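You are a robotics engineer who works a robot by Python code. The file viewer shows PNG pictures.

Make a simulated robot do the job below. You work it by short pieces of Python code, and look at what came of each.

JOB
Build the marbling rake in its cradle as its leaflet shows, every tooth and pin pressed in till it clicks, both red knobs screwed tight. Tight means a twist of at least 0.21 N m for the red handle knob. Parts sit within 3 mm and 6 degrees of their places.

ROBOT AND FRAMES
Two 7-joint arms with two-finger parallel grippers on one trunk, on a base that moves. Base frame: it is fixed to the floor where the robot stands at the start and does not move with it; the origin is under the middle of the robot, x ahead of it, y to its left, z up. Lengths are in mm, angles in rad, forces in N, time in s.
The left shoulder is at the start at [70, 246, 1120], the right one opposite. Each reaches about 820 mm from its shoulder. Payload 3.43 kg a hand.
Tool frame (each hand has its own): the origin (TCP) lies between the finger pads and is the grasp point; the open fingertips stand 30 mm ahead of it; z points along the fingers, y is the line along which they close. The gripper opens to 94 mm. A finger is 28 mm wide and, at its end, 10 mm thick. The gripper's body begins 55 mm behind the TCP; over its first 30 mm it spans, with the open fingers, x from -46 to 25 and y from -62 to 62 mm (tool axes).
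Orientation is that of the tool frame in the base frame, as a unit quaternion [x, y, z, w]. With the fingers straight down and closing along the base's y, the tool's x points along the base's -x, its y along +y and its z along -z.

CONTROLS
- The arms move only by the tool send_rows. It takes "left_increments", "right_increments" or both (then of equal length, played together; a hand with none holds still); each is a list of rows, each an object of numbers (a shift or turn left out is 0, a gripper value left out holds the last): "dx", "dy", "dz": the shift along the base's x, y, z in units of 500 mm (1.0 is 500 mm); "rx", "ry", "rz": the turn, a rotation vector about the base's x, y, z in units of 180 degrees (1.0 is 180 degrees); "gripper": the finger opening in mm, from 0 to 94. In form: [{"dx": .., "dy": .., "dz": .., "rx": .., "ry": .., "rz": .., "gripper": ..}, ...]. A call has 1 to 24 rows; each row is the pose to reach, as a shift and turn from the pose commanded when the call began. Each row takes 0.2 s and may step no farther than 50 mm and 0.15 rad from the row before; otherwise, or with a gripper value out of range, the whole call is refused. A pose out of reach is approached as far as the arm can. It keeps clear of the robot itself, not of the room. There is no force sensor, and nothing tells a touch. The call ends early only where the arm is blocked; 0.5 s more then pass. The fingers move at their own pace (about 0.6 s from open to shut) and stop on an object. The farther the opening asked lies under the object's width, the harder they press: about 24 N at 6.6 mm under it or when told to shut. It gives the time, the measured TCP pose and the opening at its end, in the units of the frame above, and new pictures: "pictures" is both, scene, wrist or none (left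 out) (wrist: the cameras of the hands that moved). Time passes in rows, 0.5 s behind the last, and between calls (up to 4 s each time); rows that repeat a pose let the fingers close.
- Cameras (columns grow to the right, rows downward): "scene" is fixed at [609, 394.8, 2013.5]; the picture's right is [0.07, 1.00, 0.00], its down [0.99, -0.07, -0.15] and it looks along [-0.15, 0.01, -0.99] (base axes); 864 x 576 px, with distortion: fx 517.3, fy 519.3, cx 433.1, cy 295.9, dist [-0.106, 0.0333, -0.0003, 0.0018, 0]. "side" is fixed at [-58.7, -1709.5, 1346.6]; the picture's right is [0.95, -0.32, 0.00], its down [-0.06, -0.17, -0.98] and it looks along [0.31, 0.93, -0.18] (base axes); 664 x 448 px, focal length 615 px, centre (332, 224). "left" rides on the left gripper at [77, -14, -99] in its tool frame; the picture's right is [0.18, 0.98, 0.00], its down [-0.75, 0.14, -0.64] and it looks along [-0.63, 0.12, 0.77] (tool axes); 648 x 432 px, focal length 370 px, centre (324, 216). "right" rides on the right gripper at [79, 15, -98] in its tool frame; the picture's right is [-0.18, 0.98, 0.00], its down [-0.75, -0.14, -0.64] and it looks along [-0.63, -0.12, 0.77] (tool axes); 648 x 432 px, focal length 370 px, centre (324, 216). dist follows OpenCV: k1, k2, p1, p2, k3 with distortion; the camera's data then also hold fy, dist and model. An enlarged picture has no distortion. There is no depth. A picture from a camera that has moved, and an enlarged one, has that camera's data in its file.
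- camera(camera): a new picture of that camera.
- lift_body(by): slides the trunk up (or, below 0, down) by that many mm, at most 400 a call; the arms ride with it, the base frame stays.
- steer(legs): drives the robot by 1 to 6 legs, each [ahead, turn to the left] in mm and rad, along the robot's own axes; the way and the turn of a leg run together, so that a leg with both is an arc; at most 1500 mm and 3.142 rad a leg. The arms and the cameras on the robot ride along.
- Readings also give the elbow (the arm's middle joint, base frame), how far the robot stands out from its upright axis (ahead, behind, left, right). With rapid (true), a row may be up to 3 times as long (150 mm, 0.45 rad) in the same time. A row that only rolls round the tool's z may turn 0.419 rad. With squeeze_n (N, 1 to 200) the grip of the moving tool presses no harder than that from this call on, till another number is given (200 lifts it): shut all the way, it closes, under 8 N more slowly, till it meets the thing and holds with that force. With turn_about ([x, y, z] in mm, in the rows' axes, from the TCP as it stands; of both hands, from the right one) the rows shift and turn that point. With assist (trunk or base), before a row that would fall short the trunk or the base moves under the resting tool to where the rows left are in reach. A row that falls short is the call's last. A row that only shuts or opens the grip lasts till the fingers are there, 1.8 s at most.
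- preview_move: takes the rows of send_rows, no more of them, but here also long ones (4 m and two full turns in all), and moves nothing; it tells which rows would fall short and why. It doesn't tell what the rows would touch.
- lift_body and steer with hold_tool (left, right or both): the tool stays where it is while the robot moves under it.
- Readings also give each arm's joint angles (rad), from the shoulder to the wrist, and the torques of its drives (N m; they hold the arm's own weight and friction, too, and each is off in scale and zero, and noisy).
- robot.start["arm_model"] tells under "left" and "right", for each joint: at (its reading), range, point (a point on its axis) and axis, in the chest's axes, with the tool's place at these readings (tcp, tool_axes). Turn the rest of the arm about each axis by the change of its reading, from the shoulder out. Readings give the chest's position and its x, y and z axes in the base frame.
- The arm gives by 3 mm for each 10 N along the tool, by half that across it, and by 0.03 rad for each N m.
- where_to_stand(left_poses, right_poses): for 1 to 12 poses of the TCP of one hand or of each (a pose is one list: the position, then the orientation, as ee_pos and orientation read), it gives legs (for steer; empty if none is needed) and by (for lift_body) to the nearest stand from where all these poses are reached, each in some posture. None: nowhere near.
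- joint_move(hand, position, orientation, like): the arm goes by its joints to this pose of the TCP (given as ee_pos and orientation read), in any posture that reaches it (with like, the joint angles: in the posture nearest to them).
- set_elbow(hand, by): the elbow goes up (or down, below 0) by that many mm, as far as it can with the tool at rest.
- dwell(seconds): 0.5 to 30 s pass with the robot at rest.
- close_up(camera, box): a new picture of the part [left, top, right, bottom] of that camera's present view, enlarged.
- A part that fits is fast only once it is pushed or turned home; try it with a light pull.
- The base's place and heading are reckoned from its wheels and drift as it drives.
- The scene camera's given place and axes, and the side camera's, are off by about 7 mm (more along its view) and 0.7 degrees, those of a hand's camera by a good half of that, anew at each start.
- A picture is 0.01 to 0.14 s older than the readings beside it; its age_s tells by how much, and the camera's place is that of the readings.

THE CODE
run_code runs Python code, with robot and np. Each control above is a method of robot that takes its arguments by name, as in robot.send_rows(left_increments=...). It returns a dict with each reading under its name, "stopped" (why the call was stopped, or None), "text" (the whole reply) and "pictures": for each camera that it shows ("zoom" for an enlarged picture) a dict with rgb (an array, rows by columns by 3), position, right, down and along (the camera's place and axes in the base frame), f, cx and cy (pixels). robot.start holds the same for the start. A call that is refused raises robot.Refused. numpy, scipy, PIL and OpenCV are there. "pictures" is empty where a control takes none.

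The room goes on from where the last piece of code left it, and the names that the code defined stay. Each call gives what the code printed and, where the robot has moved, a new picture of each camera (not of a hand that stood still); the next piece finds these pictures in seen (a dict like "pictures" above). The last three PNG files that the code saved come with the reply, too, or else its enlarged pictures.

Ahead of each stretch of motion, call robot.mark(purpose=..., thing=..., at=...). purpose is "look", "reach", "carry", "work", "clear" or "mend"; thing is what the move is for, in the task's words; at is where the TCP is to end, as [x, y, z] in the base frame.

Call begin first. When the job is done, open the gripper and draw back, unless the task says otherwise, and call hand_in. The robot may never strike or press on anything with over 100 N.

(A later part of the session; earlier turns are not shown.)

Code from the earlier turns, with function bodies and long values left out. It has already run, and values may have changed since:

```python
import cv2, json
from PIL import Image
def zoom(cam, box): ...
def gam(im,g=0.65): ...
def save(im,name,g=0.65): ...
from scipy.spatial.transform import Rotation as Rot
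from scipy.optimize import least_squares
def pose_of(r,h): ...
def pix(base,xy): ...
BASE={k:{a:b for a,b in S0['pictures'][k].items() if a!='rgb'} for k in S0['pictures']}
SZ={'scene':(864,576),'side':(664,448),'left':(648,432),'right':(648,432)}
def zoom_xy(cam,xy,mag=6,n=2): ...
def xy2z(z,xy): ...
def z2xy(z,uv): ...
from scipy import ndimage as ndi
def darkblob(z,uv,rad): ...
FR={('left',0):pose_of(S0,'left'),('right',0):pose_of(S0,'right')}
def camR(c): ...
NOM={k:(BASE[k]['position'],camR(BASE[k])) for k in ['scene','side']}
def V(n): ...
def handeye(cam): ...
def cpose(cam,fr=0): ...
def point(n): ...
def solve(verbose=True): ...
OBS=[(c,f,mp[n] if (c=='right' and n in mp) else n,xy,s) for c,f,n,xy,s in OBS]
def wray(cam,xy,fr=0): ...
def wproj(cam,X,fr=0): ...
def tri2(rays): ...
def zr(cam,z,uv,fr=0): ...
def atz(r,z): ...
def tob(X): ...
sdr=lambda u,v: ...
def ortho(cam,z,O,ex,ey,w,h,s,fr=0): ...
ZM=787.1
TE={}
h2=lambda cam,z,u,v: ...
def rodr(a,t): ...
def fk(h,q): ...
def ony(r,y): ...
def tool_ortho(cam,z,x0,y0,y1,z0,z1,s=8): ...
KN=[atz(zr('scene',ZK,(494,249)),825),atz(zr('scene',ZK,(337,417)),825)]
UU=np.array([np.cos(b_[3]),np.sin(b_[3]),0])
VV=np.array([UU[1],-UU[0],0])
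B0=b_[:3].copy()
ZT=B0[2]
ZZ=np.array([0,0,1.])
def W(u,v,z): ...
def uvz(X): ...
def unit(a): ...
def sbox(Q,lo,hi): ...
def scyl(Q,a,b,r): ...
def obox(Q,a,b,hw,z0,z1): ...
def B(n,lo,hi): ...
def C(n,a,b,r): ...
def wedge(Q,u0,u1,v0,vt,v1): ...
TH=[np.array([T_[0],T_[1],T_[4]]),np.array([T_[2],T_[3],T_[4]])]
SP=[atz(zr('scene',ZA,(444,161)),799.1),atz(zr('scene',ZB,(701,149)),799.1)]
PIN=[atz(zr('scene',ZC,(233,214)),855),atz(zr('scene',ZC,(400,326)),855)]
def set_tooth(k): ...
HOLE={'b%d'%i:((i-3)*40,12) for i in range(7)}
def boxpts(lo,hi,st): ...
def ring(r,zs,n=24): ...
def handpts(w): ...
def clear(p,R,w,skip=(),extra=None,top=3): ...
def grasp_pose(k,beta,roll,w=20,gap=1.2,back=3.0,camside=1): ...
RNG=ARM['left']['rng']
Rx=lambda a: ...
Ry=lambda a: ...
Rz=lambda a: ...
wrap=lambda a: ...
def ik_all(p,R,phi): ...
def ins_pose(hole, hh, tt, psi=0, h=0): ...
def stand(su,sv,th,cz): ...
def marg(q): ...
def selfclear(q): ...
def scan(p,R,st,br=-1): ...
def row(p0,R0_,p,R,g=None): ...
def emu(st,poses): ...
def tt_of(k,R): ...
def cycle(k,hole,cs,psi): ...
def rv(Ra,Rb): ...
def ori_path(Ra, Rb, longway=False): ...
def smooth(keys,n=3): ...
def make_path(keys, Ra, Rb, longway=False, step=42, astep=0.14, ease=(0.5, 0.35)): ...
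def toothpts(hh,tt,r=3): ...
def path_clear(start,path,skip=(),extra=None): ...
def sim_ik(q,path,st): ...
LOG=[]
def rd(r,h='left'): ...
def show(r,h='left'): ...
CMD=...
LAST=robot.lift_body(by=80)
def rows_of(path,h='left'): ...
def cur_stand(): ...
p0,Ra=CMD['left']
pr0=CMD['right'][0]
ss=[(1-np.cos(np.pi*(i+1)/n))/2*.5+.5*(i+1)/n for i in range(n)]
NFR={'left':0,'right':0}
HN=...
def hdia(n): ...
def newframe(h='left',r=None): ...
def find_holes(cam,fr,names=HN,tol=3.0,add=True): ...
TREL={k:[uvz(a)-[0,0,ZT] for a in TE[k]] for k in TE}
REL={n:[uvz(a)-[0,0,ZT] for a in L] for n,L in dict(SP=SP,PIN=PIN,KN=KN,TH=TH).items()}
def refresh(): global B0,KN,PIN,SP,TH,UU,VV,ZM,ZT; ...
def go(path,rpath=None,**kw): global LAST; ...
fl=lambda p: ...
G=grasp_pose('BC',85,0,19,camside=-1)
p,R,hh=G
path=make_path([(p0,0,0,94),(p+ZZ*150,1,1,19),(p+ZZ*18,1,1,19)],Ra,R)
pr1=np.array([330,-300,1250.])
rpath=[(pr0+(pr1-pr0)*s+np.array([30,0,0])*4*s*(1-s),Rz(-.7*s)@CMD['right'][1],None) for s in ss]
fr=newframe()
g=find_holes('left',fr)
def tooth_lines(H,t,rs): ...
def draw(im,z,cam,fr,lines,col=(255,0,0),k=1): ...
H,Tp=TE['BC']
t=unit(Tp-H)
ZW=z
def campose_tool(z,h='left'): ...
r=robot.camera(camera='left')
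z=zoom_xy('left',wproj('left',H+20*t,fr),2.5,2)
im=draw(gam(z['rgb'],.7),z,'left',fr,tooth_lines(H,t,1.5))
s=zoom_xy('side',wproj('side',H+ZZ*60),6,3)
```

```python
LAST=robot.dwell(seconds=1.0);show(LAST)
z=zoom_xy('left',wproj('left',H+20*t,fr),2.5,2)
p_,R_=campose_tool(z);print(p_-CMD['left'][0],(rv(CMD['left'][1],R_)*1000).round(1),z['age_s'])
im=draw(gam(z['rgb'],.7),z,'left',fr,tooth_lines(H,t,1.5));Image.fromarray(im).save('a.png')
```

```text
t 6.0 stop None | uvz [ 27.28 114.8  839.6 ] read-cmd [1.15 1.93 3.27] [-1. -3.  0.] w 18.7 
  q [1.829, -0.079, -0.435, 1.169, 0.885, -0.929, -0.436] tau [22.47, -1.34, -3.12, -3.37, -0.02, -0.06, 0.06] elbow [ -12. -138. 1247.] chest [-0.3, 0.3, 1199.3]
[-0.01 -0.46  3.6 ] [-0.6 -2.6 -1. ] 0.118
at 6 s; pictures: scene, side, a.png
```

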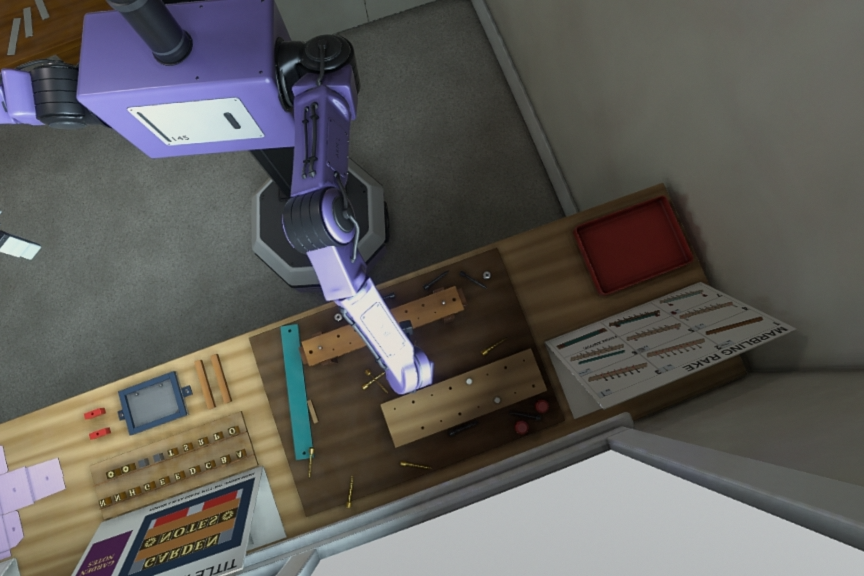

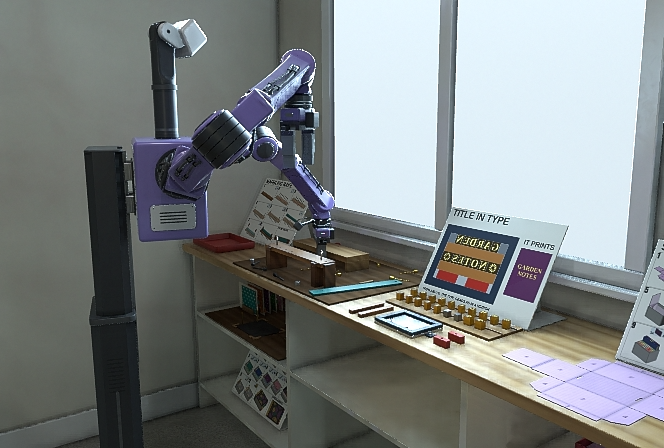

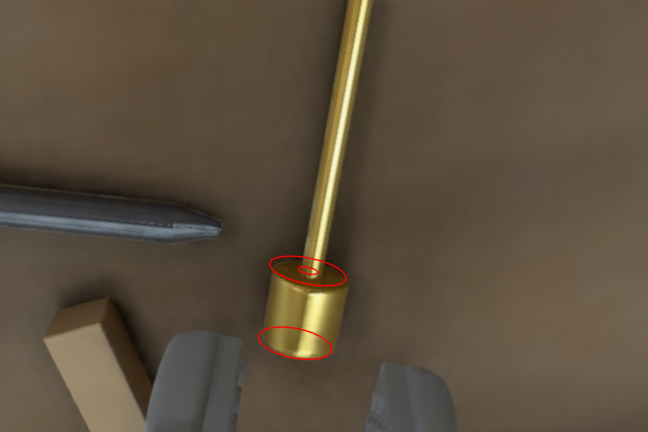

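```python
from scipy.spatial import ConvexHull
def pose_now():
    p1,R1=rd(LAST);p2,R2=campose_tool(zoom('left',[0,0,648,432]))
    return (p1+p2)/2,Rot.from_rotvec(rv(R1,R2)*.6).as_matrix()@R1
def view(z,C_,Rc): return dict(z=z,C=C_,R=Rc,L=np.log(ndi.gaussian_filter(np.asarray(z['rgb'],float),(.7,.7,0))+12))
def vproj(v,X):
    d=(np.asarray(X)-v['C'])@v['R'];return np.stack([v['z']['cx']+v['z']['f']*d[...,0]/d[...,2],v['z']['cy']+v['z']['f']*d[...,1]/d[...,2]],-1)
PROF={'B':dict(head=[(-6,5),(-5,6),(5.6,6),(6,5.6)],rs=1.5,L=68,cone=7,rt=.3),'K':dict(head=[(-6,5),(-5,6),(5.6,6),(6,5.6)],rs=3,L=68,cone=7,rt=1.)}
def hidden(C_,X,boxes):
    # boxes: (p,R,lo,hi)
    hid=np.zeros(len(X),bool)
    for p,R,lo,hi in boxes:
        o=R.T@(C_-p);d=(X-C_)@R;d[np.abs(d)<1e-9]=1e-9;a=(np.array(lo)-o)/d;b=(np.array(hi)-o)/d
        t0=np.minimum(a,b).max(1);t1=np.maximum(a,b).min(1);hid|=(t0<t1)&(t0<.999)&(t1>0)
    return hid
def hand_boxes(p,R,w,m=.7):
    o=[(p,R,[-25,-46,-135],[25,46,-55+m])]
    for s in(1,-1):
        for (y0,y1,z0,z1) in[(w/2-m*.3,w/2+10+m,3,30+m),(w/2-4,w/2+15+m,-55,3+m)]:
            ys=sorted([s*y0,s*y1]);o.append((p,R,[-14-m,ys[0],z0],[14+m,ys[1],z1]))
    return o
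def world_boxes():
    M=np.array([VV,UU,ZZ]).T;O=W(0,0,0)
    return [(O,M,[-28.5,-182,ZT-14.5],[28.5,182,ZT-.05]),(O,M,[160,-65,825],[260,295,843.5])]+[(O,M,[-4,s*143-4,ZT],[4,s*143+4,904.5]) for s in(1,-1)]+[(O,M,[-36,min(s*133,s*157),787],[36,max(s*133,s*157),868]) for s in(1,-1)]
def sil(v,H,t,pr,boxes=(),parts='hsc'):
    a=unit(np.cross(t,v['C']-H));b=np.cross(t,a);out=[]  # (s,ca,cb,normal)
    P=lambda q:H+q[...,:1]*t+q[...,1:2]*a+q[...,2:3]*b
    if 'h' in parts:
        an=np.linspace(0,2*np.pi,48,endpoint=False);q=np.array([[s,r*np.cos(x),r*np.sin(x)] for s,r in pr['head'] for x in an]);u=vproj(v,P(q));hv=ConvexHull(u).vertices
        q=q[hv];u=u[hv];q=np.vstack([q,q[:1]]);u=np.vstack([u,u[:1]]);S=np.concatenate([[0],np.cumsum(np.linalg.norm(np.diff(u,axis=0),axis=1))])
        for s in np.linspace(0,S[-1],48,endpoint=False):
            i=np.searchsorted(S,s,'right')-1;f=(s-S[i])/(S[i+1]-S[i]);qq=q[i]*(1-f)+q[i+1]*f;d=unit(u[i+1]-u[i])
            if pr['rs']>0 and qq[0]>0 and abs(qq[1])<pr['rs']+1: continue
            out.append((qq,np.array([d[1],-d[0]])))
    L=pr['L'];c=pr['cone']
    ls=([(s,pr['rs']) for s in np.arange(12,L-c,2.)] if 's' in parts else [])+([(L-c+s,pr['rs']+(pr['rt']-pr['rs'])*s/c) for s in np.arange(.7,c-.3,.7)] if 'c' in parts else [])
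    for s,r in ls:
        sl=(pr['rt']-pr['rs'])/c if s>L-c else 0
        for sg in(1,-1):
            qq=np.array([s,sg*r,0]);u=vproj(v,P(np.array([qq,qq+[1,sg*sl,0],qq+[0,sg,0]])));d=unit(u[1]-u[0]);n=np.array([d[1],-d[0]]);out.append((qq,n*np.sign(n@(u[2]-u[0]))))
    q=np.array([o[0] for o in out]);n=np.array([o[1] for o in out]);X=P(q);u=vproj(v,X);hh_,ww=v['L'].shape[:2]
    ok=(u[:,0]>4)&(u[:,0]<ww-5)&(u[:,1]>4)&(u[:,1]<hh_-5)&~hidden(v['C'],X,boxes)
    return X[ok],n[ok],u[ok]
def prof(v,u,n,rg,tw=1.5):
    ts=np.arange(-rg,rg+.01,.25);tg=n[:,::-1]*[1,-1];acc=0
    for o in(-tw,0,tw):
        pp=u[:,None]+n[:,None]*ts[None,:,None]+tg[:,None]*o
        acc=acc+np.stack([ndi.map_coordinates(v['L'][...,c],[pp[...,1],pp[...,0]],order=1,mode='nearest') for c in range(3)],-1)/3
    return ts,acc
def edge_strength(v,u,n,rg):
    ts,a=prof(v,u,n,rg);g=np.gradient(ndi.gaussian_filter1d(a,2,axis=1),axis=1)*4
    lum=g.mean(-1);ch=g-lum[...,None];return ts,np.sqrt(lum**2*.25+(ch**2).sum(-1)*2)
def fit_rev(views,H,t,pr,Pinv,sig_t,search=2.5,parts='hsc',verbose=False,axes=None):
    # views: (view, boxes); Pinv: 3x3 whitening of the head's shift; sig_t: two sigmas of tilt toward axes
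    H0,t0=H.copy(),t.copy();a0,b0=axes if axes is not None else (unit(np.cross(t,[.01,.02,1])),np.cross(t,unit(np.cross(t,[.01,.02,1]))))
    x=np.zeros(5);get=lambda x:(H0+x[:3],unit(t0+x[3]*a0+x[4]*b0));offs=[]
    for v,bx in views:
        X,n,u=sil(v,H,t,pr,bx,parts);sc=v['z']['f']/((H-v['C'])@v['R'][:,2]);rg=search*sc
        if len(u)<4: offs.append(np.zeros(2));continue
        ts,E=edge_strength(v,u,n,rg*1.45+1);E=np.minimum(E,np.percentile(E.max(1),40));E=ndi.gaussian_filter1d(E,max(1,.12*sc*4),axis=1)
        g=np.arange(-rg,rg+.01,max(.5,sc*.1));D=np.stack(np.meshgrid(g,g),-1).reshape(-1,2);idx=np.clip(np.round((D@n.T-ts[0])*4).astype(int),0,len(ts)-1)
        s=E[np.arange(len(u))[None],idx].mean(1)*(1-.05*(D**2).sum(1)/rg**2);offs.append(D[s.argmax()])
    for it,w in enumerate((.7,.5,.35,.3)):
        H,t=get(x);data=[]
        for (v,bx),of in zip(views,offs):
            X,n,u=sil(v,H,t,pr,bx,parts)
            if len(u)<4: continue
            if it==0:u=u+of
            sc=v['z']['f']/((H-v['C'])@v['R'][:,2]);rg=max(w*sc,1.5);ts,E=edge_strength(v,u,n,rg*1.5);Ew=E*np.exp(-.5*(ts/rg)**2);i=Ew.argmax(1)
            for _ in range(4):
                k=np.arange(len(i));i=np.where(E[k,np.minimum(i+1,len(ts)-1)]>E[k,i],np.minimum(i+1,len(ts)-1),np.where(E[k,np.maximum(i-1,0)]>E[k,i],np.maximum(i-1,0),i))
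            st=E[np.arange(len(i)),i];wt=np.minimum(1,st/np.median(st));a=unit(np.cross(t,v['C']-H));b=np.cross(t,a)
            data.append((v,(X-H)@np.array([t,a,b]).T,n,u+n*ts[i][:,None],wt/max(.12*sc,.6)))
        def f(x):
            H,t=get(x);r=[]
            for j,(v,q,n,m,wt) in enumerate(data):
                a=unit(np.cross(t,v['C']-H));b=np.cross(t,a);e=((vproj(v,H+q@np.array([t,a,b]))-m)*n).sum(1)*wt;r.append(np.sign(e)*np.sqrt(np.log1p(e*e)))
            return np.concatenate(r+[Pinv@x[:3],x[3:]/sig_t])
        if it==0:
            def f0(x):
                H,t=get(x);r=[]
                for v,q,n,m,wt in data:
                    a=unit(np.cross(t,v['C']-H));b=np.cross(t,a);r.append(((vproj(v,H+q@np.array([t,a,b]))-m)*n).sum(1)*wt*.4)
                return np.concatenate(r+[Pinv@x[:3],x[3:]/sig_t])
            x=least_squares(f0,x).x
        s=least_squares(f,x);x=s.x
    H,t=get(x);return H,t,(len(s.fun)-5,round(float(np.sqrt(np.mean(s.fun[:-5]**2))),2))
def overlay(v,H,t,pr,bx=(),k=1,g=.7,pts=(),crop=None,parts='hsc'):
    im=cv2.resize(gam(v['z']['rgb'],g),None,fx=k,fy=k,interpolation=cv2.INTER_CUBIC)
    if H is not None:
        X,n,u=sil(v,H,t,pr,bx,parts)
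        for q in (u+.5)*k-.5: cv2.circle(im,tuple(int(round(c)) for c in q),0 if k>1 else 1,(255,0,0),-1)
    for P_,col in pts:
        q=(vproj(v,P_)+.5)*k-.5;cv2.drawMarker(im,tuple(int(round(c)) for c in q),col,cv2.MARKER_CROSS,7,1)
    if crop is not None:
        c=(vproj(v,crop[0])+.5)*k;w,h=crop[1:];im=cv2.getRectSubPix(im,(w,h),(float(round(c[0]))+.5*(1-w%2),float(round(c[1]))+.5*(1-h%2)))
    return im
def wrist_view(p,R,X,mag,n=2):
    hp,hR=handeye('left');C_=p+R@hp;Rc=R@hR;d=Rc.T@(X-C_);return view(zoom_xy('left',d[:2]/d[2],mag,n),C_,Rc)
def fixed_view(cam,X,mag=6,n=4): return view(zoom_xy(cam,wproj(cam,X),mag,n),*cpose(cam))
def pre_pick(k,w):
    p,R=pose_now();H,Tp=TE[k];t=unit(Tp-H);v=wrist_view(p,R,H+16*t,2.5);bx=hand_boxes(p,R,w)+world_boxes()
    H2,t2,q=fit_rev([(v,bx)],H,t,PROF[k[0]],np.diag([1/2,1/2,1/.03]),np.array([.02,.001]))
    yaw=np.cross(t,t2)[2];print('pose-cmd',p-CMD['left'][0],(rv(CMD['left'][1],R)*1000).round(1),'tooth shift',H2-H,'yaw mrad',round(yaw*1000,1),q)
    Image.fromarray(overlay(v,H2,t2,PROF[k[0]],bx)).save('a.png')
    return p,R,H2,t2
MP=pre_pick('BC',18.7)
```

```text
pose-cmd [0.57 0.73 3.44] [-0.6 -2.6 -0.4] tooth shift [ 0.13 -0.76 -0.01] yaw mrad -3.9 (75, 0.73)
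at 6 s; pictures: a.png
```

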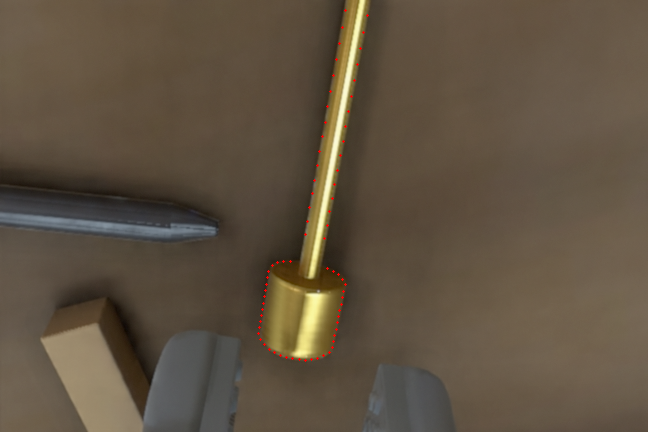

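```python
def do_pick(k,MP,beta,roll,w,cs,gap=1.2,back=3.0,close=True):
    p,R,H2,t2=MP;old=TE[k];TE[k]=[H2,H2+68*t2];pg,Rg,hh=grasp_pose(k,beta,roll,w,gap,back,cs);TE[k]=old
    c0,Rc0=CMD['left'];pc=pg-(p-c0);Rc=Rot.from_rotvec(-rv(Rc0,R)).as_matrix()@Rg
    d=pc-c0;mid=pc+(-Rg[:,2])*abs(d[2])*.55
    path=[(mid,Rc,w),(pc-Rg[:,2]*2.5,Rc,w),(pc,Rc,w),(pc,Rc,w)]+([(pc,Rc,0)] if close else [])
    go(path);return hh,Rg.T@t2
HH,TT=do_pick('BC',MP,85,0,19,-1)
def in_hand(k,hh,tt,w,mag=2.5):
    p,R=pose_now();v=wrist_view(p,R,p+R@(hh+22*tt),mag);bx=hand_boxes(p,R,w)
    H2,t2,q=fit_rev([(v,bx)],p+R@hh,R@tt,PROF[k[0]],np.diag([1/1.5,1/1.,1/.5])@R.T,np.array([.03,.01]),axes=(R[:,1],np.cross(R[:,1],R@tt)),search=1.5)
    h2_,t2_=R.T@(H2-p),R.T@t2;print('in hand: head',h2_,'axis',np.round(t2_,4)*1000,'tip',h2_+68*t2_,q,'was',hh,hh+68*tt)
    return h2_,t2_,overlay(v,H2,t2,PROF[k[0]],bx)
p,R=pose_now();print(p-CMD['left'][0],'tip z over mat',(p+R[:,2]*30)[2]-ZM)
h2_,t2_,im=in_hand('BC',HH,TT,11);Image.fromarray(im).save('a.png')
```

```text
t 7.7 stop None | uvz [ 25.6  114.51 819.1 ] read-cmd [1.8  1.77 4.21] [1. 3. 4.] w 10.4 
  q [1.766, -0.068, -0.429, 1.114, 0.876, -0.92, -0.419] tau [21.72, -1.69, -2.48, -2.77, 0.05, 0.03, 0.01] elbow [ -10. -136. 1227.] chest [-0.8, 0.2, 1199.3]
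[0.73 1.73 4.23] tip z over mat 2.0640535077544655
in hand: head [11.19 -0.1  25.63] axis [995.6   9.8  93.3] tip [78.89  0.57 31.97] (59, 0.87) was [11.44 -0.   24.88] [79.18 -0.   30.8 ]
at 8 s; pictures: scene, left, side, a.png
```

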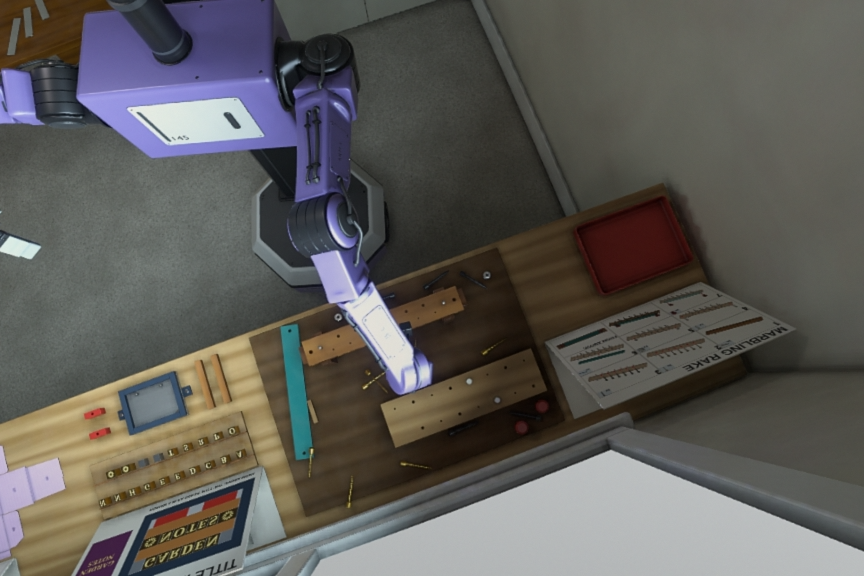

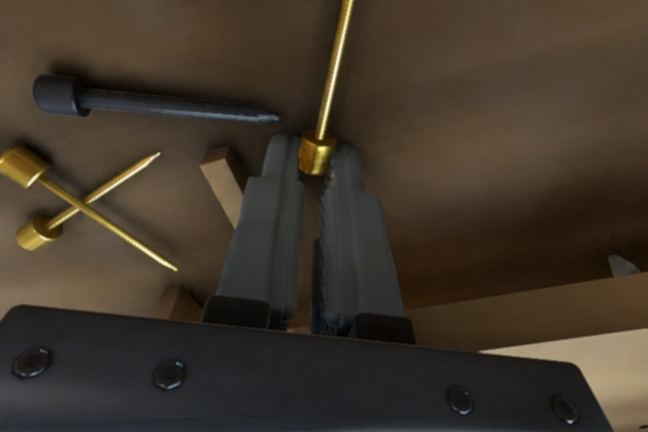

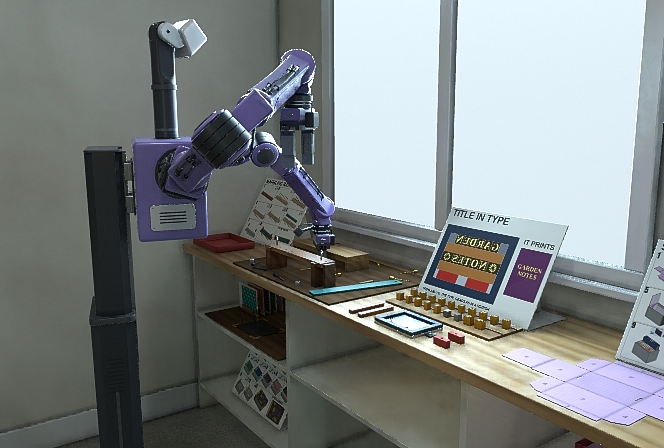

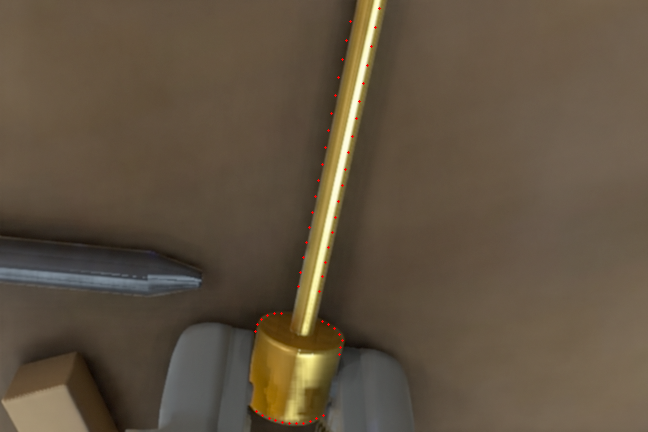

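```python
MODE=['B']
def edge_strength(v,u,n,rg):
    ts,a=prof(v,u,n,rg);g=np.gradient(ndi.gaussian_filter1d(a,2,axis=1),axis=1)*4
    lum=g.mean(-1)
    if MODE[0]=='B':
        c=a[...,1]-a[...,2];c=c+np.clip(a[...,1]-np.log(170),0,1)*(c>.12)*v.get('hl',1.5);s=-np.gradient(ndi.gaussian_filter1d(c,2,axis=1),axis=1)*4
        return ts,np.maximum(s,0)+.08*np.abs(lum)*(s>0)+1e-4
    if MODE[0]=='K':
        s=-(g[...,2]-g[...,0]);return ts,np.maximum(s,0)+.25*np.abs(lum)*(s>-.003)+1e-4
    ch=g-lum[...,None];return ts,np.sqrt(lum**2*.25+(ch**2).sum(-1)*2)+1e-4
h2_,t2_,im=in_hand('BC',HH,TT,10.4);Image.fromarray(im).save('a.png')
def carry_path(hole,hh,tt,psi,hover=68,longway=False,lift=110,apex=1000,w=0):
    p0,Ra=CMD['left'];pb,Rb=ins_pose(hole,hh,tt,psi,hover)
    k1=p0-Ra[:,2]*35;k2=p0-Ra[:,2]*lift;mid=(k2+pb)/2;mid[2]=apex
    keys=[(p0,0,0,w),(k1,0,0,w),(k2,0.02,0.02,w),(mid,.55,.6,w),(pb+ZZ*25,1,1,w),(pb,1,1,w)]
    return make_path(keys,Ra,Rb,longway)
def check(path,skip=(),extra=None,w=None,every=3):
    pc=path_clear(CMD['left'],[(p,R,w if w is not None else g) for p,R,g in path],skip,extra);print(len(path),'rows; clear:',' '.join('%s:%.0f'%(n,d) for d,n in pc))
    Q=sim_ik(LAST['left_joint angles'],path,cur_stand())
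    print('  sim err',round(max(q[1] for q in Q),1),'min margin',np.min([np.minimum(q[0]-RNG[:,0],RNG[:,1]-q[0]) for q in Q],0),'end',Q[-1][0],Q[-1][2])
    pa=path if len(path)<=24 else path[:6]+[path[int(i)] for i in np.linspace(6,len(path)-1,18)]
    s=robot.preview_move(left_increments=rows_of(pa))['text'];print('  ',s[:400]);return s
HH,TT=h2_,t2_
path=carry_path('b4',HH,TT,0);check(path,skip=('BC',),extra=toothpts(HH,TT,1.5),w=11)
```

```text
in hand: head [10.98  0.03 25.94] axis [995.4  19.8  94.1] tip [78.67  1.38 32.34] (58, 0.72) was [11.44 -0.   24.88] [79.18 -0.   30.8 ]
15 rows; clear: rest1:4 beam:19 beam:13 beam:16 beam:24 beam:30 beam:34 beam:37 beam:39 beam:39 beam:37 beam:33 beam:29 beam:20 beam:6
  sim err 0.0 min margin [0.38 0.25 2.14 0.12 2.   0.67 1.94] end [ 2.06  0.31  0.01  2.31 -0.73  2.19 -0.89] [  87.55 -138.82 1302.73]
   every row is in reach
at 8 s; pictures: scene, side, a.png
```

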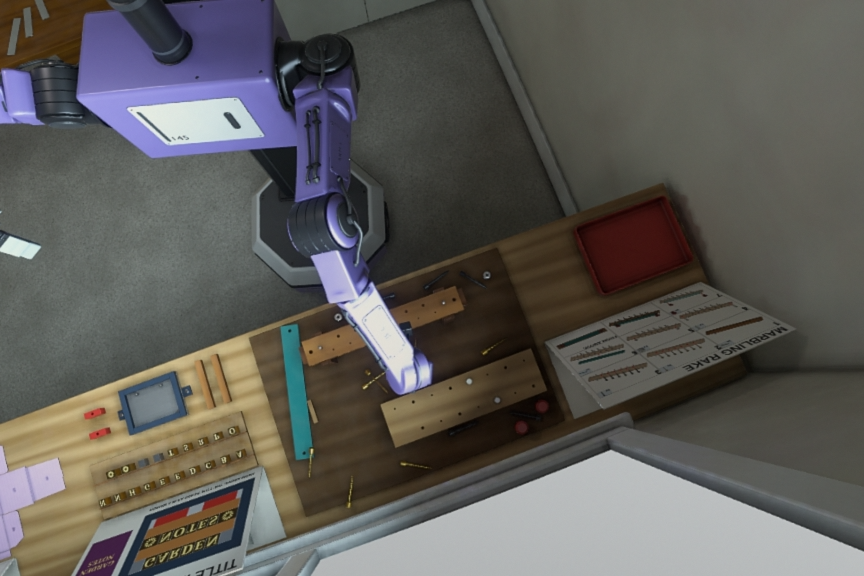

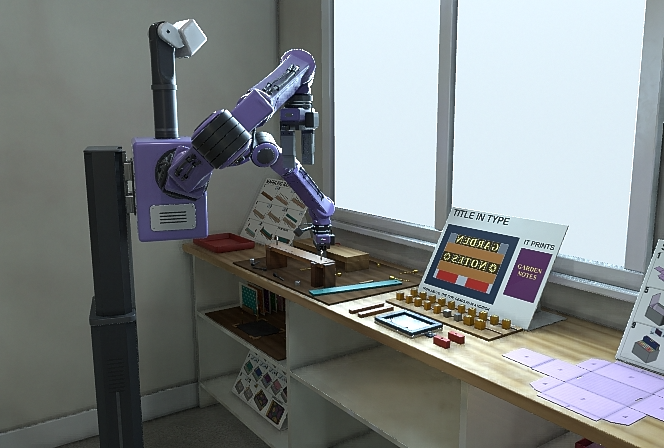

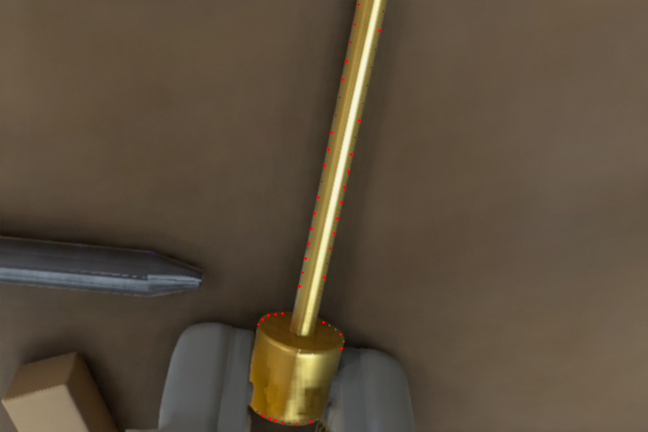

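```python
robot.mark(purpose='carry',thing='brass tooth',at=fl(ins_pose('b4',HH,TT,0,0)[0]))
go(path)
def at_hover(k,hole,hh,tt,w=10.5,wrist=True):
    ims=[]
    if wrist:
        hh,tt,im=in_hand(k,hh,tt,w);ims.append(cv2.resize(im,(486,324)))
    p,R=pose_now();H=p+R@hh;t=R@tt;tip=H+68*t;Hc=W(*HOLE[hole],ZT)
    print('by readings: tip-hole uvz',uvz(tip)-uvz(Hc),'pose-cmd',p-CMD['left'][0],(rv(CMD['left'][1],R)*1000).round(1))
    return p,R,hh,tt,H,t,Hc,ims
p,R,hh,tt,H,t,Hc,ims=at_hover('BC','b4',HH,TT)
vs=fixed_view('side',H+40*t);vt=fixed_view('scene',H+40*t)
bx=hand_boxes(p,R,10.5)+world_boxes()
a=overlay(vs,H,t,PROF['B'],bx,4,.9,[(Hc,(0,0,255))],(H+34*t,500,760));b=overlay(vt,H,t,PROF['B'],bx,6,.8,[(Hc,(0,0,255))],(H+34*t,600,760))
Image.fromarray(np.hstack([a,b])).save('a.png');Image.fromarray(ims[0]).save('b.png');save(vs['z']['rgb'],'c.png',.8)
```

```text
t 11.3 stop None | uvz [ 40.21 -14.5  958.8 ] read-cmd [-1.64 -0.46  0.36] [-2. -3. -3.] w 10.4 
  q [2.051, 0.361, 0.024, 2.316, -0.784, 2.203, -0.946] tau [13.97, -3.28, 1.02, 0.19, -0.17, 0.58, 0.13] elbow [ 103. -140. 1298.] chest [-0.3, 0.2, 1200.7]
in hand: head [10.79  0.46 27.  ] axis [994.7   4.7 102.5] tip [78.43  0.78 33.98] (58, 0.98) was [10.98  0.03 25.94] [78.67  1.38 32.34]
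by readings: tip-hole uvz [-1.53  0.12  6.45] pose-cmd [-1.42 -1.21  0.29] [-1.1 -2.7 -0.9]
at 11 s; pictures: scene, left, side, a.png, b.png, c.png
```

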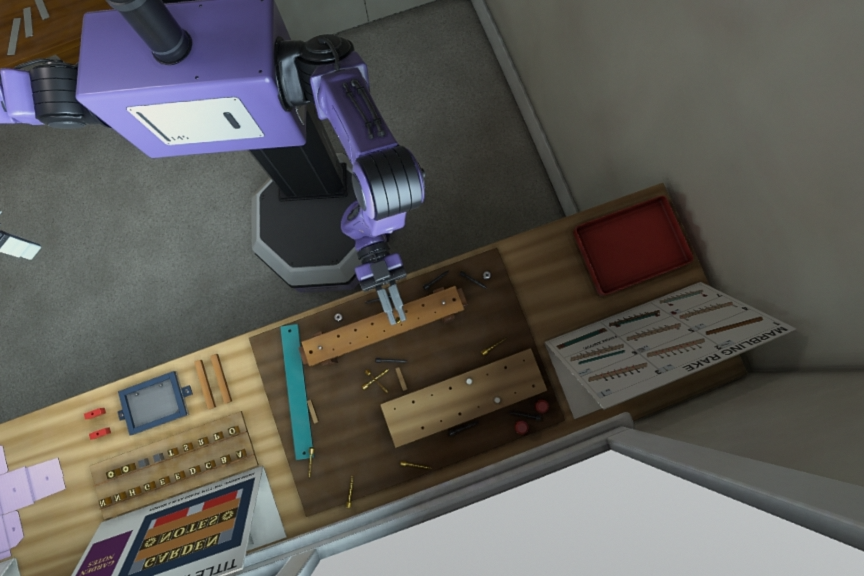

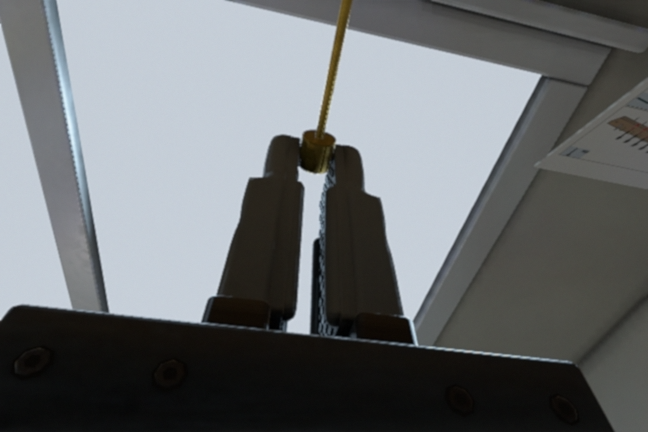

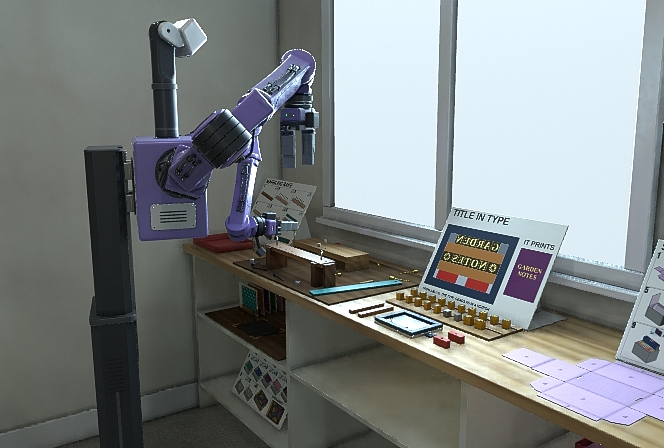

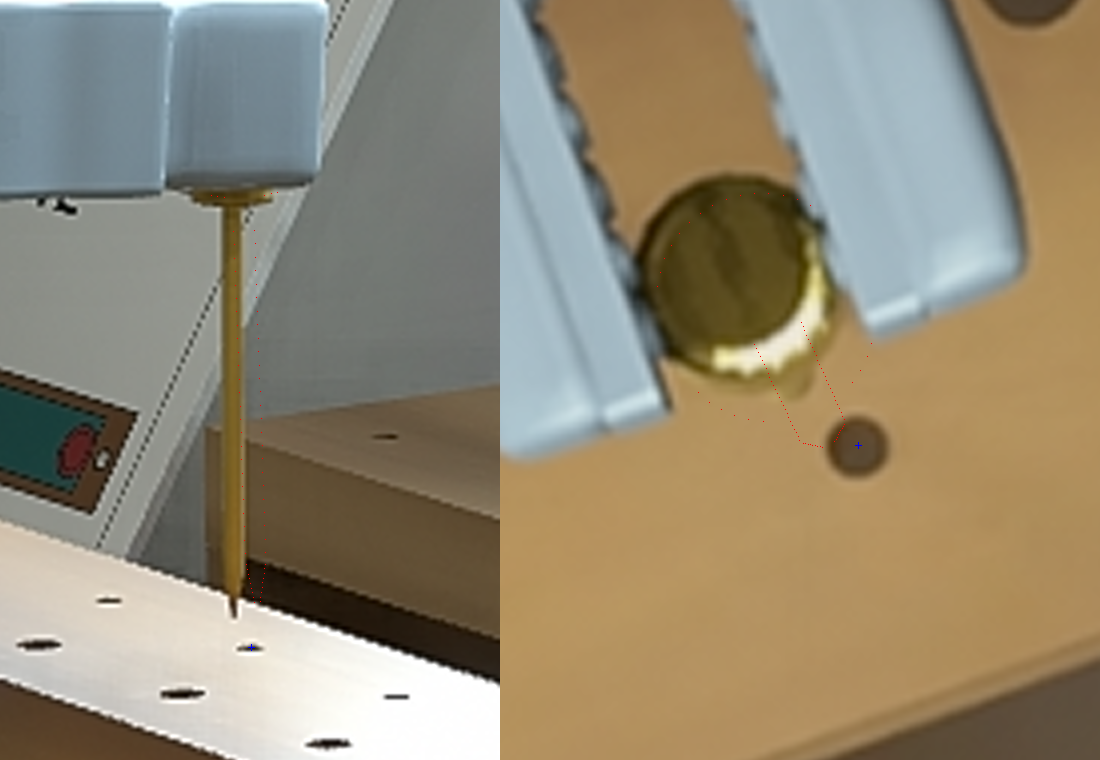

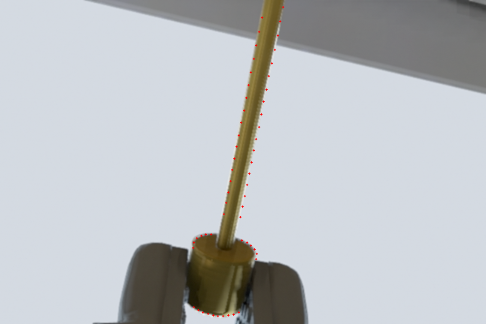

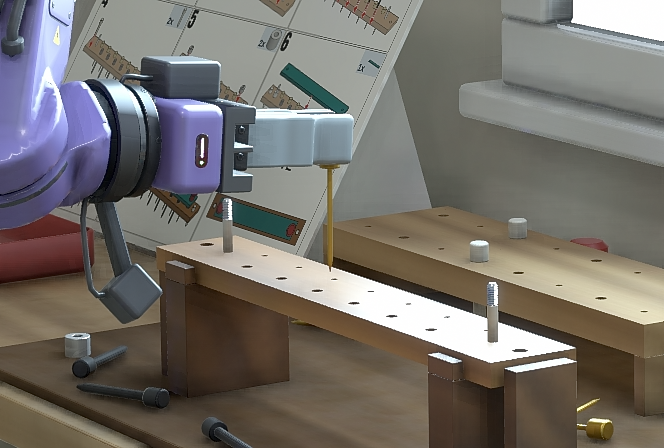

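```python
_sil0=sil
def sil(v,H,t,pr,boxes=(),parts='hsc'):
    X,n,u=_sil0(v,H,t,pr,boxes,parts);s=(X-H)@t;d=v['C']-X;dt=d@t;keep=np.ones(len(X),bool)
    for s0 in(6,-5):
        lam=(s0-s)/np.where(np.abs(dt)<1e-6,1e-6,dt);Y=X+lam[:,None]*d-H;r=np.linalg.norm(Y-np.outer(Y@t,t),axis=1);keep&=~((s>7)&(lam>0)&(r<6.25))
    return X[keep],n[keep],u[keep]
_es=edge_strength
def edge_strength(v,u,n,rg):
    old=MODE[0];MODE[0]=v.get('mode',old);r=_es(v,u,n,rg);MODE[0]=old;return r
def side_line(vs,H,t,kind,rg=6,smin=10,smax=60):
    # lateral offsets of the shank from the line (H,t), as the side camera sees it
    a=unit(np.cross(t,vs['C']-H));S=np.arange(smin,smax+.1,.5);O=np.arange(-rg-6,rg+6.01,.1);u=vproj(vs,H+S[:,None,None]*t+O[None,:,None]*a)
    I=np.stack([ndi.map_coordinates(vs['L'][...,c],[u[...,1],u[...,0]],order=1,mode='nearest') for c in range(3)],-1)
    r=PROF[kind]['rs'];n=int(round(r*10));cs=np.cumsum(I,1);m=lambda i,j:(np.roll(cs,-j,1)-np.roll(cs,-i,1))/(j-i)
    if kind=='B': dl=m(-n,n)-m(-n-10,-n);dr=m(-n,n)-m(n,n+10);f=lambda d:np.clip(d[...,1]-d[...,2],0,.5)+.25*np.clip(np.abs(d.mean(-1)),0,.5)
    else: dl=m(-n,-n+12)-m(-n-12,-n);dr=m(n-12,n)-m(n,n+12);f=lambda d:np.clip(d[...,2]-d[...,0],0,.3)*.7+np.clip(np.abs(d.mean(-1)),0,.5)
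    E=f(dl)+f(dr);best=(-1,)
    for sl in np.arange(-.12,.1201,.002):
        idx=np.round((sl*(S-35))*10).astype(int);sc=np.mean([np.roll(E[i],-idx[i]) for i in range(len(S))],0);sc[np.abs(O+.05)>rg]=0;j=sc.argmax()
        if sc[j]>best[0]: best=(sc[j],O[j]+.05,sl)
    return a,best[1]-35*best[2],best[2],best[0]
def measure_hover(k,hole,hh,tt,w=10.5,dH=(0,0,0),name='a.png'):
    p,R=pose_now();H=p+R@hh;t=R@tt;Hc=W(*HOLE[hole],ZT);pr=PROF[k[0]];MODE[0]=k[0]
    print('readings: tip-hole',uvz(H+68*t)-uvz(Hc),'pose-cmd',p-CMD['left'][0],(rv(CMD['left'][1],R)*1000).round(1))
    vs=fixed_view('side',H+40*t);vt=fixed_view('scene',H+40*t);vs['mode']='U';vt['mode']='U'
    a,o0,sl,q=side_line(vs,H,t,k[0]);f=unit(R[:,2]-t*(t@R[:,2]));H1=H+f*o0/(f@a)+W(*dH)-W(0,0,0);t1=unit(t+f*sl/(f@a))
    bx=hand_boxes(p+H1-H,R,w+1)+world_boxes()
    H2,t2,_=fit_rev([(vt,bx)],H1,t1,pr,np.diag([1/2,1/2,1/.01]),np.array([1e-4,1e-4]),search=2,parts='h')
    t2=unit(t1+f*(-(H2-H1)@a/68)/(f@a)*0.5)
    bx=hand_boxes(p+H2-H,R,w+1)+world_boxes()
    H3,t3,q3=fit_rev([(vs,bx),(vt,bx)],H2,t2,pr,np.diag([1/1,1/1,1/.8]),np.array([.012,.03]),search=.6,axes=(R[:,1],f))
    tip=H3+68*t3;print('side line',round(o0,2),round(sl,3),round(q,2),'| head-hole',uvz(H3)-uvz(Hc),'tip-hole',uvz(tip)-uvz(Hc),'tilt mrad',(np.array([t3@UU,t3@VV])*1000).round(0),'vs readings',uvz(H3)-uvz(H),q3)
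    dn=np.array([tip[0],tip[1],ZT]);pts=[(Hc,(0,0,255)),(tip,(0,160,0))]
    A=overlay(vs,H3,t3,pr,bx,4,.9,pts+[(dn,(255,0,255))],(H3+36*t3,260,640));Bm=overlay(vt,H3,t3,pr,bx,7,.8,pts,(H3+34*t3,560,640))
    Image.fromarray(np.hstack([A,Bm])).save(name)
    return dict(p=p,R=R,H=H3,t=t3,Hc=Hc,vs=vs,vt=vt)
def overlay(v,H,t,pr,bx=(),k=1,g=.7,pts=(),crop=None,parts='hsc'):
    im=cv2.resize(gam(v['z']['rgb'],g),None,fx=k,fy=k,interpolation=cv2.INTER_CUBIC)
    if H is not None:
        X,n,u=sil(v,H,t,pr,bx,parts)
        for q in (u+.5)*k-.5: cv2.circle(im,tuple(int(round(c)) for c in q),1,(255,0,0),-1)
    for P_,col in pts:
        q=(vproj(v,P_)+.5)*k-.5;cv2.drawMarker(im,tuple(int(round(c)) for c in q),col,cv2.MARKER_CROSS,9,1)
    if crop is not None:
        c=(vproj(v,crop[0])+.5)*k;w,h=crop[1:];im=cv2.getRectSubPix(im,(w,h),(float(round(c[0]))+.5*(1-w%2),float(round(c[1]))+.5*(1-h%2)))
    return im
M=measure_hover('BC','b4',HH,TT)
```

```text
readings: tip-hole [-0.93 -1.53  6.35] pose-cmd [-1.42 -1.21  0.29] [-1.1 -2.7 -0.9]
side line 0.51 0.024 0.87 | head-hole [-0.92 -2.41 73.54] tip-hole [-1.6  -4.    5.57] tilt mrad [-10. -23.] vs readings [-0.12 -0.73 -0.8 ] (117, 0.7)
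at 11 s; pictures: a.png
```

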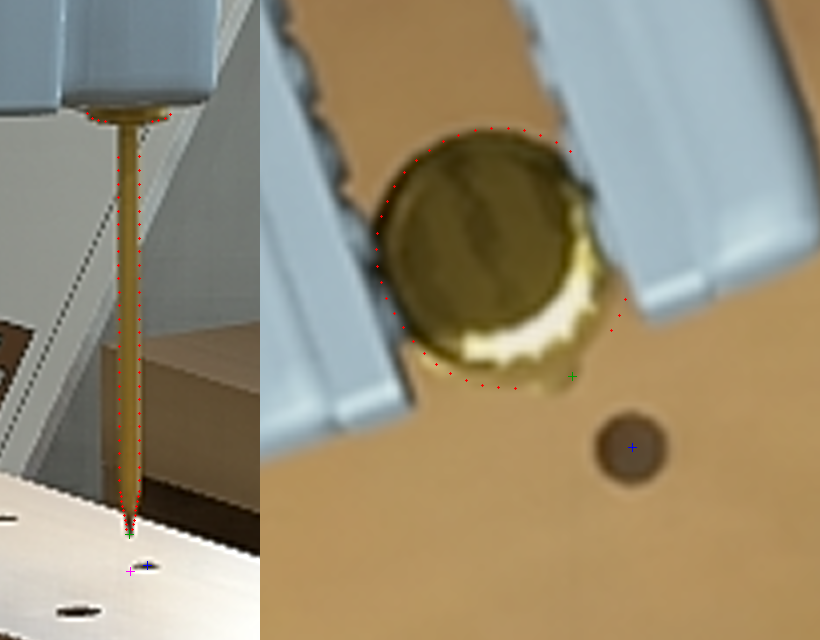

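```python
def wrist_line(k,hh,tt,p,R):
    v=wrist_view(p,R,p+R@(hh+22*tt),2.5);H=p+R@hh;t=R@tt
    a,o0,sl,q=side_line(v,H,t,k[0],rg=3,smin=10,smax=44);ay=a@R[:,1]
    h2=hh+np.array([0,o0/ay,0]);t2=unit(tt+np.array([0,sl/ay,0]));print('wrist line: head y %.2f tip y %.2f slope %.1f q %.2f'%(h2[1],(h2+68*t2)[1],t2[1]*1000,q))
    return h2,t2,overlay(v,p+R@h2,R@t2,PROF[k[0]],hand_boxes(p,R,11))
def measure_hover(k,hole,hh,tt,w=10.5,dH=(0,0,0),wrist=True):
    p,R=pose_now();Hc=W(*HOLE[hole],ZT);pr=PROF[k[0]];MODE[0]=k[0];ims=[]
    if wrist:
        hh,tt,im=wrist_line(k,hh,tt,p,R);ims=[cv2.resize(im[:,200:450],(370,640))]
    H=p+R@hh;t=R@tt
    print('readings: tip-hole',uvz(H+68*t)-uvz(Hc),'pose-cmd',p-CMD['left'][0],(rv(CMD['left'][1],R)*1000).round(1))
    vs=fixed_view('side',H+40*t);vt=fixed_view('scene',H+40*t);vs['mode']='U';vt['mode']='U'
    a,o0,sl,q=side_line(vs,H,t,k[0]);f=unit(R[:,2]-t*(t@R[:,2]));H1=H+f*o0/(f@a)+W(*dH)-W(0,0,0);t1=unit(t+f*sl/(f@a))
    bx=hand_boxes(p+H1-H,R,w+1)+world_boxes()
    H2,t2,_=fit_rev([(vt,bx)],H1,t1,pr,np.diag([1/2,1/2,1/.01]),np.array([1e-4,1e-4]),search=2,parts='h')
    t2=t1
    bx=hand_boxes(p+H2-H,R,w+1)+world_boxes()
    H3,t3,q3=fit_rev([(vs,bx),(vt,bx)],H2,t2,pr,np.diag([1/1,1/1,1/.8]),np.array([.003 if wrist else .008,.03]),search=.7,axes=(R[:,1],f))
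    tip=H3+68*t3;print('side line',round(o0,2),round(sl,3),round(q,2),'| head-hole',uvz(H3)-uvz(Hc),'tip-hole',uvz(tip)-uvz(Hc),'tilt mrad',(np.array([t3@UU,t3@VV])*1000).round(0),'vs readings',uvz(H3)-uvz(H),q3)
    dn=np.array([tip[0],tip[1],ZT]);pts=[(Hc,(0,0,255)),(tip,(0,160,0))]
    A=overlay(vs,H3,t3,pr,bx,4,.9,pts+[(dn,(255,0,255))],(H3+36*t3,260,640));Bm=overlay(vt,H3,t3,pr,bx,7,.8,pts,(H3+34*t3,500,640))
    Image.fromarray(np.hstack([A,Bm]+ims)).save('a.png')
    return dict(p=p,R=R,H=H3,t=t3,Hc=Hc,vs=vs,vt=vt,hh=hh,tt=R.T@t3)
M=measure_hover('BC','b4',HH,TT)
```

```text
wrist line: head y 0.46 tip y 0.30 slope -2.3 q 1.25
readings: tip-hole [-2.01 -1.53  6.36] pose-cmd [-1.42 -1.21  0.29] [-1.1 -2.7 -0.9]
side line 0.29 0.036 0.87 | head-hole [-0.77 -2.54 73.49] tip-hole [-2.42 -4.56  5.54] tilt mrad [-24. -30.] vs readings [-0.39 -0.86 -0.85] (105, 0.72)
at 11 s; pictures: a.png
```

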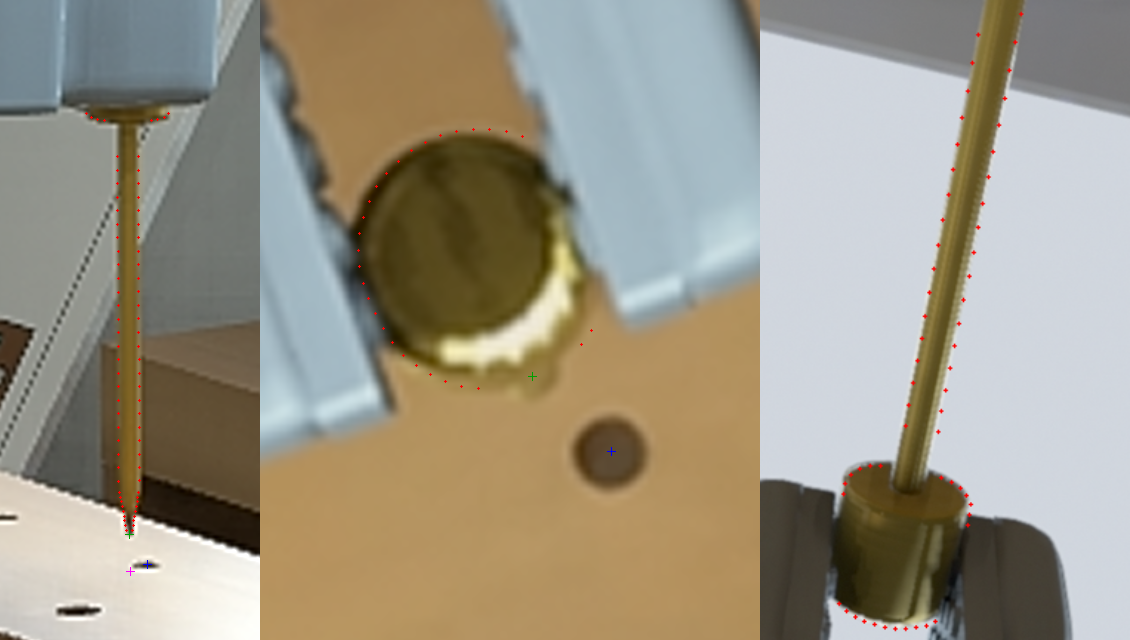

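```python
def corrected(M,tipz,adj=(0,0),tilt=True):
    # command that stands the tooth upright with its tip tipz above the hole
    c0,Rc0=CMD['left'];t=M['t'];tip=M['H']+68*t+adj[0]*UU+adj[1]*VV
    ax=np.cross(t,-ZZ);dR=Rot.from_rotvec(ax if tilt else ax*0).as_matrix()
    pnew=M['Hc']+ZZ*tipz+dR@(M['p']-tip)
    return c0+(pnew-M['p']),dR@Rc0
M['t']=unit(M['t']+0.004*UU+0.003*VV)
pc,Rc=corrected(M,2.5)
print(uvz(pc)-uvz(CMD['left'][0]))
go([(pc,Rc,0),(pc,Rc,0)])
HH=M['R'].T@(M['H']-M['p']);TT=M['R'].T@M['t']
M=measure_hover('BC','b4',HH,TT,wrist=False)
```

```text
[ 0.49  2.17 -3.63]
t 12.0 stop None | uvz [ 38.38 -12.55 953.1 ] read-cmd [-1.19 -2.75 -1.7 ] [-3.  1. -0.] w 10.4 
  q [2.014, 0.326, 0.024, 2.286, -0.796, 2.255, -0.967] tau [14.32, -2.73, 0.68, 0.37, -0.07, 0.51, 0.05] elbow [  91. -132. 1294.] chest [-0.2, 0.0, 1200.7]
readings: tip-hole [-1.11 -0.6   0.36] pose-cmd [-1.35 -2.47 -1.76] [-1.1  1.3 -0.1]
side line 0.22 -0.002 0.73 | head-hole [-0.97 -0.42 69.39] tip-hole [-0.7  -0.31  1.39] tilt mrad [4. 2.] vs readings [ 0.21 -0.08  1.03] (123, 0.71)
at 12 s; pictures: scene, left, side, a.png
```

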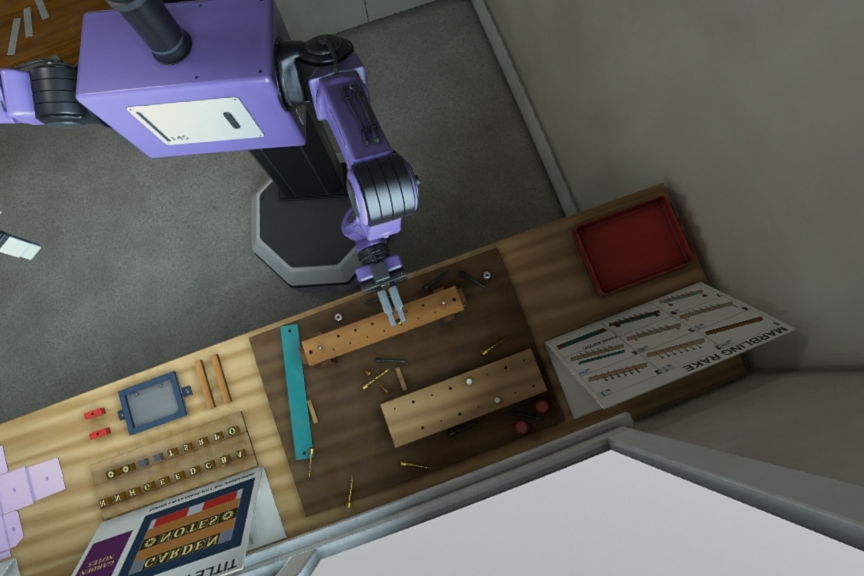

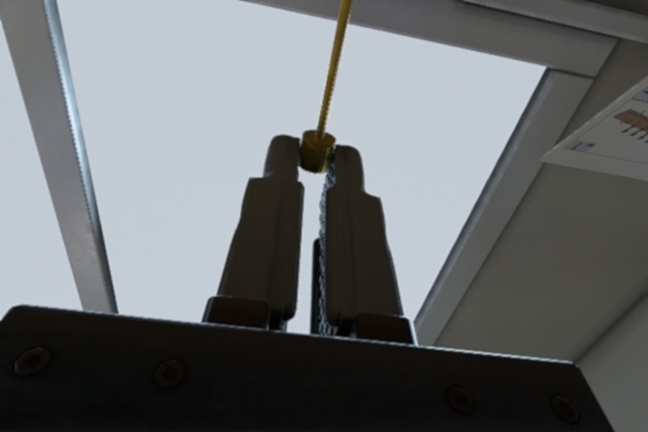

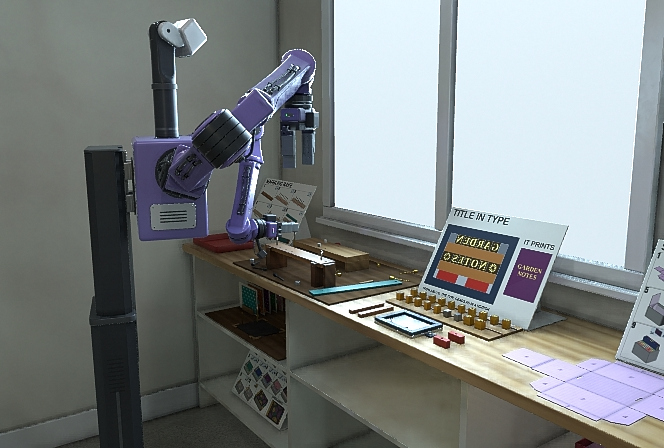

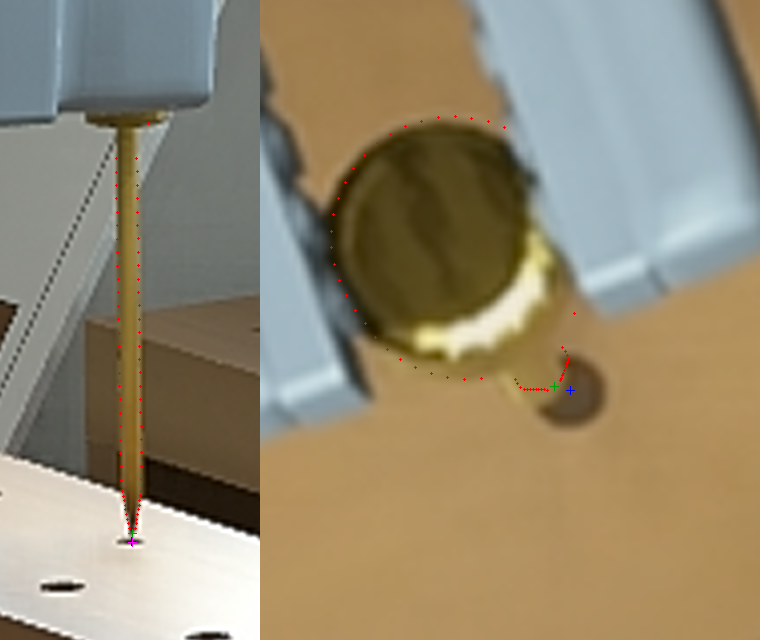

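```python
def side_look(hole,z=20,mag=4,w=420,h=420,g=.9,pts=()):
    Hc=W(*HOLE[hole],ZT);v=fixed_view('side',Hc+ZZ*z,6,4)
    return v,overlay(v,None,None,None,(),mag,g,pts,(Hc+ZZ*z,w,h))
M['t']=-ZZ.copy()
pc,Rc=corrected(M,1.4,adj=(0,0),tilt=False)
c0=CMD['left'][0].copy();print(uvz(pc)-uvz(c0))
go([(pc,Rc,0),(pc-ZZ*2,Rc,0),(pc-ZZ*6,Rc,0),(pc-ZZ*13,Rc,0)])
HH=M['R'].T@(M['H']-M['p'])
M=measure_hover('BC','b4',HH,TT,wrist=False)
```

```text
[0.97 0.42 0.01]
t 13.2 stop None | uvz [ 41.66 -11.67 940.7 ] read-cmd [-1.41 -0.4  -1.11] [-0. -0. -1.] w 10.4 
  q [1.965, 0.318, 0.024, 2.248, -0.805, 2.269, -0.96] tau [14.31, -2.77, 0.92, 0.2, -0.13, 0.39, 0.08] elbow [  86. -131. 1281.] chest [-0.2, 0.2, 1200.7]
readings: tip-hole [  1.69   0.67 -10.63] pose-cmd [-0.99 -0.8  -0.82] [0.4 0.4 0.9]
side line 0.19 -0.004 0.74 | head-hole [ 1.66  0.98 57.76] tip-hole [  1.82   0.68 -10.24] tilt mrad [ 2. -4.] vs readings [0.13 0.14 0.39] (78, 0.77)
at 13 s; pictures: scene, left, side, a.png
```

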